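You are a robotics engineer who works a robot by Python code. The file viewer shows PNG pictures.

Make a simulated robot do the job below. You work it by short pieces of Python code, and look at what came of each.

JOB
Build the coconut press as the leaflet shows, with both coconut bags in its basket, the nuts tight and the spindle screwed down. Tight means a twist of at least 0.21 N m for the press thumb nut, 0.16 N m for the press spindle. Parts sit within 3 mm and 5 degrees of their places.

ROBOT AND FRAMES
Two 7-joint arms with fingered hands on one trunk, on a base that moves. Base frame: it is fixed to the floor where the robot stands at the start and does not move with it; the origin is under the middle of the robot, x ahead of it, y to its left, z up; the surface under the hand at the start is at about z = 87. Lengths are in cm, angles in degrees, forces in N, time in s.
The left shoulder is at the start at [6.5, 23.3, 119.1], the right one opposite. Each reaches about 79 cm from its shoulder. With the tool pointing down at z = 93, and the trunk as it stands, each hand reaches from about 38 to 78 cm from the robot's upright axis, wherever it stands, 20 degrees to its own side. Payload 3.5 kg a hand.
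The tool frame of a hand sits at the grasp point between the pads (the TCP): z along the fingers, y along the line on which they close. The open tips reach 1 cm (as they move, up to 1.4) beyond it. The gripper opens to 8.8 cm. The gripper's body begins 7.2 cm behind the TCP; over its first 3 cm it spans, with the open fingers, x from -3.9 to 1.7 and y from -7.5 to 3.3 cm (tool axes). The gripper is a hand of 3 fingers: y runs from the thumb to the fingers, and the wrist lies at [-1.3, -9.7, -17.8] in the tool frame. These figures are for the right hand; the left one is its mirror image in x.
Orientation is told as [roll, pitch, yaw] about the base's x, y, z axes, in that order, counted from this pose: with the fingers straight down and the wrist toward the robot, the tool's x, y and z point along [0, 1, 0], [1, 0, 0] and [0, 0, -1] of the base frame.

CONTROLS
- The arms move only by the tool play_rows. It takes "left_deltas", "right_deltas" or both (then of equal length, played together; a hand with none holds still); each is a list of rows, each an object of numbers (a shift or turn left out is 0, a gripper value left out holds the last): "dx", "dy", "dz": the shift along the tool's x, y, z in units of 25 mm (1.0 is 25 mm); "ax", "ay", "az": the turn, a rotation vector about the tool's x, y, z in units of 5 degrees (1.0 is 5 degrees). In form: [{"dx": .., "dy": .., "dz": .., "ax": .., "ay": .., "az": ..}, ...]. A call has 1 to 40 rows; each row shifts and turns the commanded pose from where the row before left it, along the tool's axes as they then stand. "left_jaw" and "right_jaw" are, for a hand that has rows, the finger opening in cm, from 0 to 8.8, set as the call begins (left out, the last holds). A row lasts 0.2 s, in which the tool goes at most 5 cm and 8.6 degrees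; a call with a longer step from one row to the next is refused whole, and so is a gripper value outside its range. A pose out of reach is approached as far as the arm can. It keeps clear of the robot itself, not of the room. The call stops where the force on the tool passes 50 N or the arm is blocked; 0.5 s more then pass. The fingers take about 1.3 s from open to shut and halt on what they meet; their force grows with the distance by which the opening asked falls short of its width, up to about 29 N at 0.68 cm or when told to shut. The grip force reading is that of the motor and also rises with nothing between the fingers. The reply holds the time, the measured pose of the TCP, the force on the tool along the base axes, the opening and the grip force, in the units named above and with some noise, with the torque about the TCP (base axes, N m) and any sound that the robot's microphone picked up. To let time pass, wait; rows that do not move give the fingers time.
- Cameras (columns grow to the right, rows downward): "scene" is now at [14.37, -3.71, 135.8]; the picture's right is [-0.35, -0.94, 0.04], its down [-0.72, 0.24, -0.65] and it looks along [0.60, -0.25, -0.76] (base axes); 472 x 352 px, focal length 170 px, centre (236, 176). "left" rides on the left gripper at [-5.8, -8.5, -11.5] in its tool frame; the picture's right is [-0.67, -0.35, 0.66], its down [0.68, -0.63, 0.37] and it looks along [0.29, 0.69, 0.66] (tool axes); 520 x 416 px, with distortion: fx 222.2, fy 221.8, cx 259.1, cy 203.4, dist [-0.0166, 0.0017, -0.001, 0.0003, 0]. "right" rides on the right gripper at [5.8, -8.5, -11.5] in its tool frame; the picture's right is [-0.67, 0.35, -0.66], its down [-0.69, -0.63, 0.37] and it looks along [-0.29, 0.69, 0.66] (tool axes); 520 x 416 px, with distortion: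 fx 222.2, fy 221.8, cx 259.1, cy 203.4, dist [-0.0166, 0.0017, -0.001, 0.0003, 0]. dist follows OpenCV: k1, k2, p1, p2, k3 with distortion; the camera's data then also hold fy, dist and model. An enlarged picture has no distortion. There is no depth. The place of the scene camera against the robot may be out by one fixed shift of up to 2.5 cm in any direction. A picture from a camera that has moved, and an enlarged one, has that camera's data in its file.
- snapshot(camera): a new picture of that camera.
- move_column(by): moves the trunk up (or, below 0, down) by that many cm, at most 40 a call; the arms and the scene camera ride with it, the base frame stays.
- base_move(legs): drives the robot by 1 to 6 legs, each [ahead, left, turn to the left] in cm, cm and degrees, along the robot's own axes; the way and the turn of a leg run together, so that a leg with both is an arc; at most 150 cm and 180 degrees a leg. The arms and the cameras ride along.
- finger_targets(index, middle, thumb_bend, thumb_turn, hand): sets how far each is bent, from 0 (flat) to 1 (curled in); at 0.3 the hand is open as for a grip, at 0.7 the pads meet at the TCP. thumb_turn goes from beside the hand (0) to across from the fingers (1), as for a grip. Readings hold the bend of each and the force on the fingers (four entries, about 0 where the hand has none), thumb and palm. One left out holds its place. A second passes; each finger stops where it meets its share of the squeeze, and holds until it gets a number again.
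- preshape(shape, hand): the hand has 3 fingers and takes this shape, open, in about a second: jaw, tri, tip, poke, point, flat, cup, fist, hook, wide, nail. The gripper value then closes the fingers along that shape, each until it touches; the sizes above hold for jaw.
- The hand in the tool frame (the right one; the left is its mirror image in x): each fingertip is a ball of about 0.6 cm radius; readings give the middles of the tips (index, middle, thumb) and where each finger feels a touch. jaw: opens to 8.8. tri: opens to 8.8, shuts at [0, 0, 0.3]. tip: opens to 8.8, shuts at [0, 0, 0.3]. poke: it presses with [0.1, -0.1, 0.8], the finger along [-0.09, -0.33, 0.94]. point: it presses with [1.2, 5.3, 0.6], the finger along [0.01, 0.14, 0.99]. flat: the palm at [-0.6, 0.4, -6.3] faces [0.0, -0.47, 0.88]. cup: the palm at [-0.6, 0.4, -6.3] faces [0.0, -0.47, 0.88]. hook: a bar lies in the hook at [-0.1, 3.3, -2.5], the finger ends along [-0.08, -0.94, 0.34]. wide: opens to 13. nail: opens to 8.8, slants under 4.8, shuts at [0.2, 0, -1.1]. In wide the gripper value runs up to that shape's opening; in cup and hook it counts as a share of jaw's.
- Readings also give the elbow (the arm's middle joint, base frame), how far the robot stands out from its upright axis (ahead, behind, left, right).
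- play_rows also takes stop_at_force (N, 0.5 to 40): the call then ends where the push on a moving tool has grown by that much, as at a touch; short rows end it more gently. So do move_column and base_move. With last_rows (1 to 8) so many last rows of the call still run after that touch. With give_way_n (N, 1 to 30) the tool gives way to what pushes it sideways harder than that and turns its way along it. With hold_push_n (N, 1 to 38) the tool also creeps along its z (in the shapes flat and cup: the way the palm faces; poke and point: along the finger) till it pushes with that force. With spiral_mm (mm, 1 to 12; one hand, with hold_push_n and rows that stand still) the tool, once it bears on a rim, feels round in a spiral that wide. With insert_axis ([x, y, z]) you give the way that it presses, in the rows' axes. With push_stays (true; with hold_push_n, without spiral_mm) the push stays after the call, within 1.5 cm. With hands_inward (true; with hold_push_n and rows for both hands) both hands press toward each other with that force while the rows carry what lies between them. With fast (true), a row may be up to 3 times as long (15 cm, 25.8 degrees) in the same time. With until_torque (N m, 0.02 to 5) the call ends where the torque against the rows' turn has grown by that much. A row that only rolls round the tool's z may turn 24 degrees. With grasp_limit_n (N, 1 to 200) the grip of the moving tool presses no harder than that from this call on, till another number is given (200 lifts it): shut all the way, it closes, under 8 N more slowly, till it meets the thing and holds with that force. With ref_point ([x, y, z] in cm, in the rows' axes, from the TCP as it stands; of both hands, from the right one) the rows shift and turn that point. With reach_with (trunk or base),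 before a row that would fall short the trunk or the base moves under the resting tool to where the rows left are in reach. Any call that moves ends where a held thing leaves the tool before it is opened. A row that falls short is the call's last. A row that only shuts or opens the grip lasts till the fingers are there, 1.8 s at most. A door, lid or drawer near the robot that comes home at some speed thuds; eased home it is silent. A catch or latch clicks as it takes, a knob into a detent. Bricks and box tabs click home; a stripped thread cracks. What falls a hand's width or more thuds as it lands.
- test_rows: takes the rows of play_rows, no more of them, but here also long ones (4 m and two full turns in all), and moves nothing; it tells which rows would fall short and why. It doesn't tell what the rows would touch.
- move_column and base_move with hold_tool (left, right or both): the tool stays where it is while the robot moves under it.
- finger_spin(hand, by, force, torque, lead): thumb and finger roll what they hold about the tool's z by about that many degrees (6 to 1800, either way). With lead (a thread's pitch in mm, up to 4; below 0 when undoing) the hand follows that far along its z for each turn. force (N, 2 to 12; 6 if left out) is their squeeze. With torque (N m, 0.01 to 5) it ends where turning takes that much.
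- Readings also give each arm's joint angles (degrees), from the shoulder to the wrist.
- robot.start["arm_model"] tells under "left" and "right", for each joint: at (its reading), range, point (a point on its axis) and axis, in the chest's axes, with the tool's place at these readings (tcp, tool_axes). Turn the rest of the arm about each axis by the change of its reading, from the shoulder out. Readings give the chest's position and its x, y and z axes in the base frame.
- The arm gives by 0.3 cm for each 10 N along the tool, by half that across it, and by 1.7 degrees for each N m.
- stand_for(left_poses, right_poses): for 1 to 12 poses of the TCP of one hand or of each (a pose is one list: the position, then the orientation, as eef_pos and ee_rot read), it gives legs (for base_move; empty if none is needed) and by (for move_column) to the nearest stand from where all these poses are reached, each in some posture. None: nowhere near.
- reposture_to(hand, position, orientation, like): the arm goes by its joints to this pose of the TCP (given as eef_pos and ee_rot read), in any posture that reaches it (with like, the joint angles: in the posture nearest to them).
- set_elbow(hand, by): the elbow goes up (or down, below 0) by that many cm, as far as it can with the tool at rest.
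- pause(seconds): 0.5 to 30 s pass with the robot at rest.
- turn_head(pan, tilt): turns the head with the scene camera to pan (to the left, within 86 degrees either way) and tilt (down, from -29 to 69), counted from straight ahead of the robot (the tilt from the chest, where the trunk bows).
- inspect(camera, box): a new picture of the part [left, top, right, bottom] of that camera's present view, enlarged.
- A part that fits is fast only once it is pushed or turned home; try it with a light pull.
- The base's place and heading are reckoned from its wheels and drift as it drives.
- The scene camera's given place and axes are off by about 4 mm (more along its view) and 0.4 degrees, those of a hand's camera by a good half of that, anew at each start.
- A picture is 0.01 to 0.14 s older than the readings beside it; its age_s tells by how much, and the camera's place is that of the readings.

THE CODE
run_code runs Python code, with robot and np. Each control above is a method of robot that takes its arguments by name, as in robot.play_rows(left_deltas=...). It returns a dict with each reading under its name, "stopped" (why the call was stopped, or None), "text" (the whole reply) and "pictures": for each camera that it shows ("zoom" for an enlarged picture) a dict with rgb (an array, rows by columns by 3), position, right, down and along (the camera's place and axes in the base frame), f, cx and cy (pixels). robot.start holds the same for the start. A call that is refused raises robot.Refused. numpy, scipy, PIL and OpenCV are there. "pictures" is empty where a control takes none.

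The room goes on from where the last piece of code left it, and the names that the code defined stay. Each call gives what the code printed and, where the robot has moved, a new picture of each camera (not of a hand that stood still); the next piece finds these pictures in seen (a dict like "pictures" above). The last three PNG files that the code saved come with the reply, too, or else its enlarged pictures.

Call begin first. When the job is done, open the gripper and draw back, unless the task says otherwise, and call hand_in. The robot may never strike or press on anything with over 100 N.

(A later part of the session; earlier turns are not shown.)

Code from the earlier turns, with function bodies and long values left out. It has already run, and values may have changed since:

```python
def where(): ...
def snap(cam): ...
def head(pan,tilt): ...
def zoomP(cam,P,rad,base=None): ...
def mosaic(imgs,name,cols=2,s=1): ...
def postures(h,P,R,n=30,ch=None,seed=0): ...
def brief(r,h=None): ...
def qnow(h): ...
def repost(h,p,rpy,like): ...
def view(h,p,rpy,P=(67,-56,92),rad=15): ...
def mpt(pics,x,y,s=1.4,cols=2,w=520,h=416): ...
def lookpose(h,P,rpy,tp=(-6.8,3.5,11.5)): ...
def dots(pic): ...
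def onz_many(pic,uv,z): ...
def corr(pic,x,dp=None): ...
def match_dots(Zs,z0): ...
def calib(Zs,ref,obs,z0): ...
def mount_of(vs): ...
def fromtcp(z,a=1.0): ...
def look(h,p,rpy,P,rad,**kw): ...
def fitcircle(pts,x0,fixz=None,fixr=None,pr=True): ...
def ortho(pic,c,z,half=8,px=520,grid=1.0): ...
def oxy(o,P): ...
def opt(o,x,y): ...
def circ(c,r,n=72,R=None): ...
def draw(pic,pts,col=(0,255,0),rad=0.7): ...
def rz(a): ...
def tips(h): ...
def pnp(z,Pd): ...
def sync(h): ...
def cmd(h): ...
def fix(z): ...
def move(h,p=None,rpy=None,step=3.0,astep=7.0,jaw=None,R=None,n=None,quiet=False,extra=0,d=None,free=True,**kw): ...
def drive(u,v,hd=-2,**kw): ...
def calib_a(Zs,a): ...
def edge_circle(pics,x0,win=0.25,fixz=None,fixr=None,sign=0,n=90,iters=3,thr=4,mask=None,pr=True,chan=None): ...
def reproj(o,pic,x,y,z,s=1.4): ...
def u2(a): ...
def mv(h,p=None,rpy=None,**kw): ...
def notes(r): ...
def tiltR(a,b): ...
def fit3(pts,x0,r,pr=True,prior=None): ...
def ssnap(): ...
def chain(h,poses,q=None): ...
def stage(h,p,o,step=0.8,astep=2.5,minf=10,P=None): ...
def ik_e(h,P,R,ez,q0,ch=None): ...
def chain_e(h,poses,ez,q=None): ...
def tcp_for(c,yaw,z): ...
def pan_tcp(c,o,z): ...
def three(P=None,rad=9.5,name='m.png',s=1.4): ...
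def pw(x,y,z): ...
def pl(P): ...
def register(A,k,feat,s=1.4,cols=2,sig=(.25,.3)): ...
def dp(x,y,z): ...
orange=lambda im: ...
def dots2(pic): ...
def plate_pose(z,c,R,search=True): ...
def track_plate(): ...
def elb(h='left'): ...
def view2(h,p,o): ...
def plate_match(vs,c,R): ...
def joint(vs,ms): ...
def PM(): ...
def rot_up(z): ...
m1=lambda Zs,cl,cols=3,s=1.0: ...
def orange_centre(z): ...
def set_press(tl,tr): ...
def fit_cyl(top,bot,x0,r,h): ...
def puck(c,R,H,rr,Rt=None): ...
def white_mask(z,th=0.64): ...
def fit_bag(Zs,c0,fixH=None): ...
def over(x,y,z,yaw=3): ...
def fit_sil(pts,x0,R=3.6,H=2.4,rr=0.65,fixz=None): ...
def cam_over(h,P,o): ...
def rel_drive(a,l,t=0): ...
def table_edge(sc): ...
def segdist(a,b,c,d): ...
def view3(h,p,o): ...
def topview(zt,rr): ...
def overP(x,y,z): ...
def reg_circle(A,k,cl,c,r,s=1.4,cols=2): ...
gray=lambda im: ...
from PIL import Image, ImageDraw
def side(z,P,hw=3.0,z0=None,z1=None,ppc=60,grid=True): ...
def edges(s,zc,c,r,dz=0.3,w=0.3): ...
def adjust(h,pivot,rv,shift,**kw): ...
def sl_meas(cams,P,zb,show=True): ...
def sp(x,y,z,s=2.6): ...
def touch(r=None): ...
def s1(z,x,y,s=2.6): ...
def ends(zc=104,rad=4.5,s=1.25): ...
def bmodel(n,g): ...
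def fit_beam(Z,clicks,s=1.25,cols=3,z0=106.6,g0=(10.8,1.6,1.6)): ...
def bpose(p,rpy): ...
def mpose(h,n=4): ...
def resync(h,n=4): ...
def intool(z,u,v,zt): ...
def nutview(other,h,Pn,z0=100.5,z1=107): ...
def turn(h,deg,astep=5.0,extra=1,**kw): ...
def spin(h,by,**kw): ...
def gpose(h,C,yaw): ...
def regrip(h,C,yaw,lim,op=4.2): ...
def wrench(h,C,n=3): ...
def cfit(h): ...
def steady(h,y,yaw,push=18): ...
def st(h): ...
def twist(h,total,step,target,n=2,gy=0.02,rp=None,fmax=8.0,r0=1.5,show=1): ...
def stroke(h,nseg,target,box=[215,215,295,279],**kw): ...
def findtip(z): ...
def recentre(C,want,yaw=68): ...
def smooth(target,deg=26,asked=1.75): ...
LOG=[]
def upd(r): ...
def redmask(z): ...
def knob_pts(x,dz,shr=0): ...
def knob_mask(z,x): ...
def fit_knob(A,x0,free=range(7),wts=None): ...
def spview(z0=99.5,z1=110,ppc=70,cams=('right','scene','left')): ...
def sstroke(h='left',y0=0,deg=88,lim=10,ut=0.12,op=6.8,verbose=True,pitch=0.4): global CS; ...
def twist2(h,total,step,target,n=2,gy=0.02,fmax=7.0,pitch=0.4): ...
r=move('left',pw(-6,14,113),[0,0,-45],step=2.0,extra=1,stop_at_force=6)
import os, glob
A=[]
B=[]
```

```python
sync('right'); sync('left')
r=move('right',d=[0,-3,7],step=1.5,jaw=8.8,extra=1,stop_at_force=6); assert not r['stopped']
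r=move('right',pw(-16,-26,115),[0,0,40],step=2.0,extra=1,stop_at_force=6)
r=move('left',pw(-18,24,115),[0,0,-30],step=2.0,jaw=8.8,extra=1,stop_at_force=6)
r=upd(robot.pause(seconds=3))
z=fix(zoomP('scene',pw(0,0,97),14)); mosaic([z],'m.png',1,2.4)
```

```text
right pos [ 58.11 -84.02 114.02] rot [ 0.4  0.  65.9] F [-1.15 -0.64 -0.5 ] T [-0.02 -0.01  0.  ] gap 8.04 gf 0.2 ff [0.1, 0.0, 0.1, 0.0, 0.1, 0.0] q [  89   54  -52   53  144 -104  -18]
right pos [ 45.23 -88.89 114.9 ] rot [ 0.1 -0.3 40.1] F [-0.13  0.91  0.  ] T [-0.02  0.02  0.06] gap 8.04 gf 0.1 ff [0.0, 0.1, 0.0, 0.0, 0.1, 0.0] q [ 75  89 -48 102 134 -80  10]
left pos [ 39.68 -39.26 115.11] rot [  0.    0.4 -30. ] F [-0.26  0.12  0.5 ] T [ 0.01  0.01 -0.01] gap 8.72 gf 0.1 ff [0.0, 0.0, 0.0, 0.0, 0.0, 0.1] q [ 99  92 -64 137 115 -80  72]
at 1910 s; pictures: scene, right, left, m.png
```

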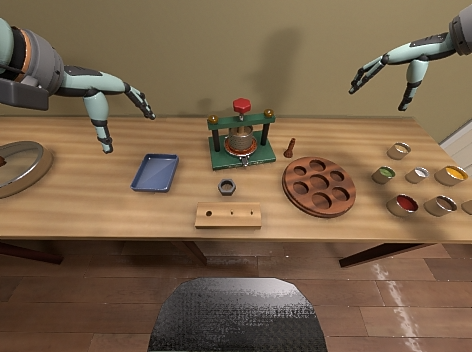

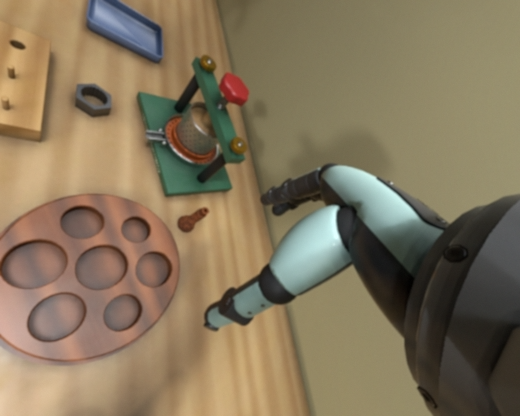

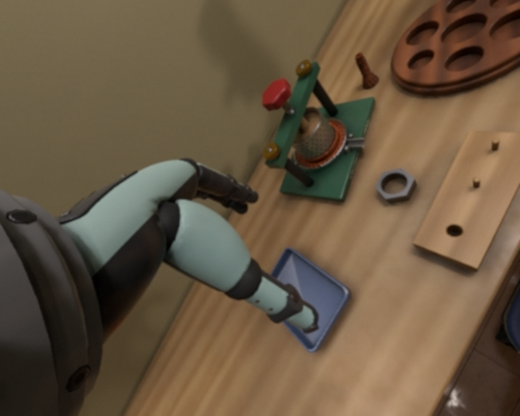

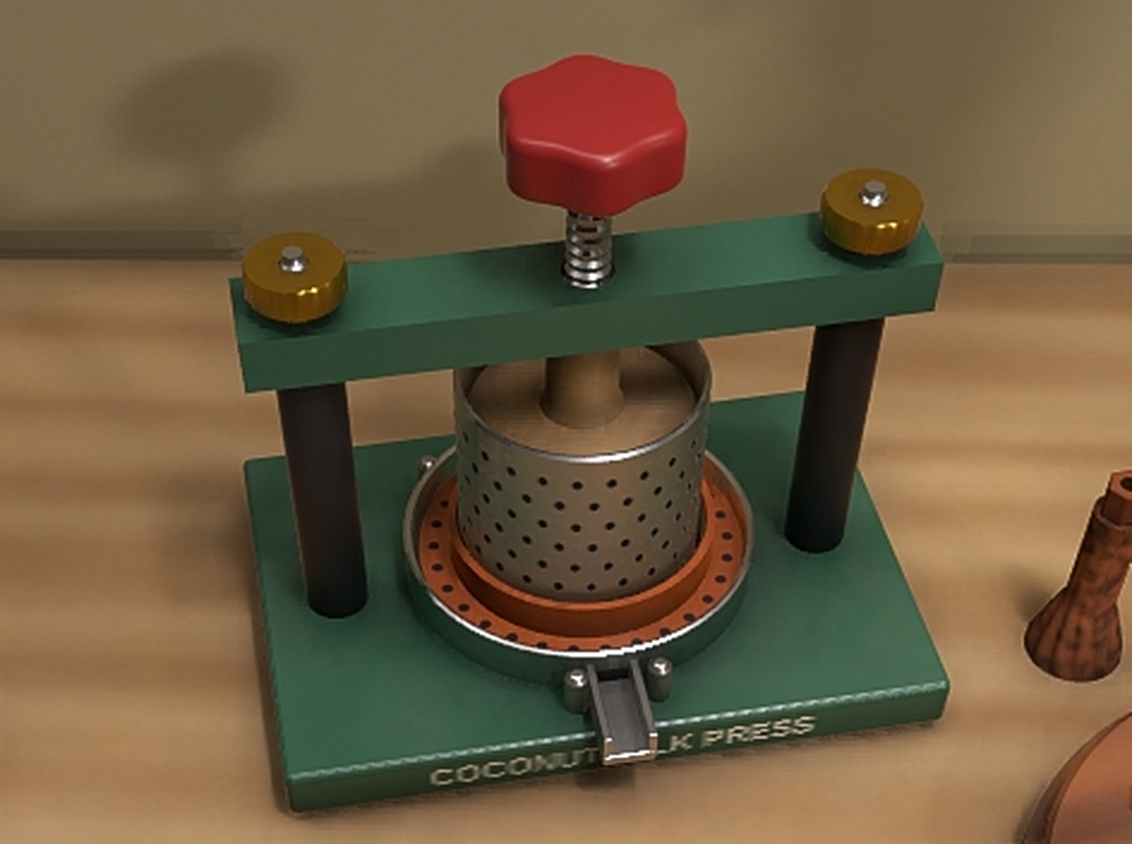

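Request:
hand_in()

```text
Handed in.
```

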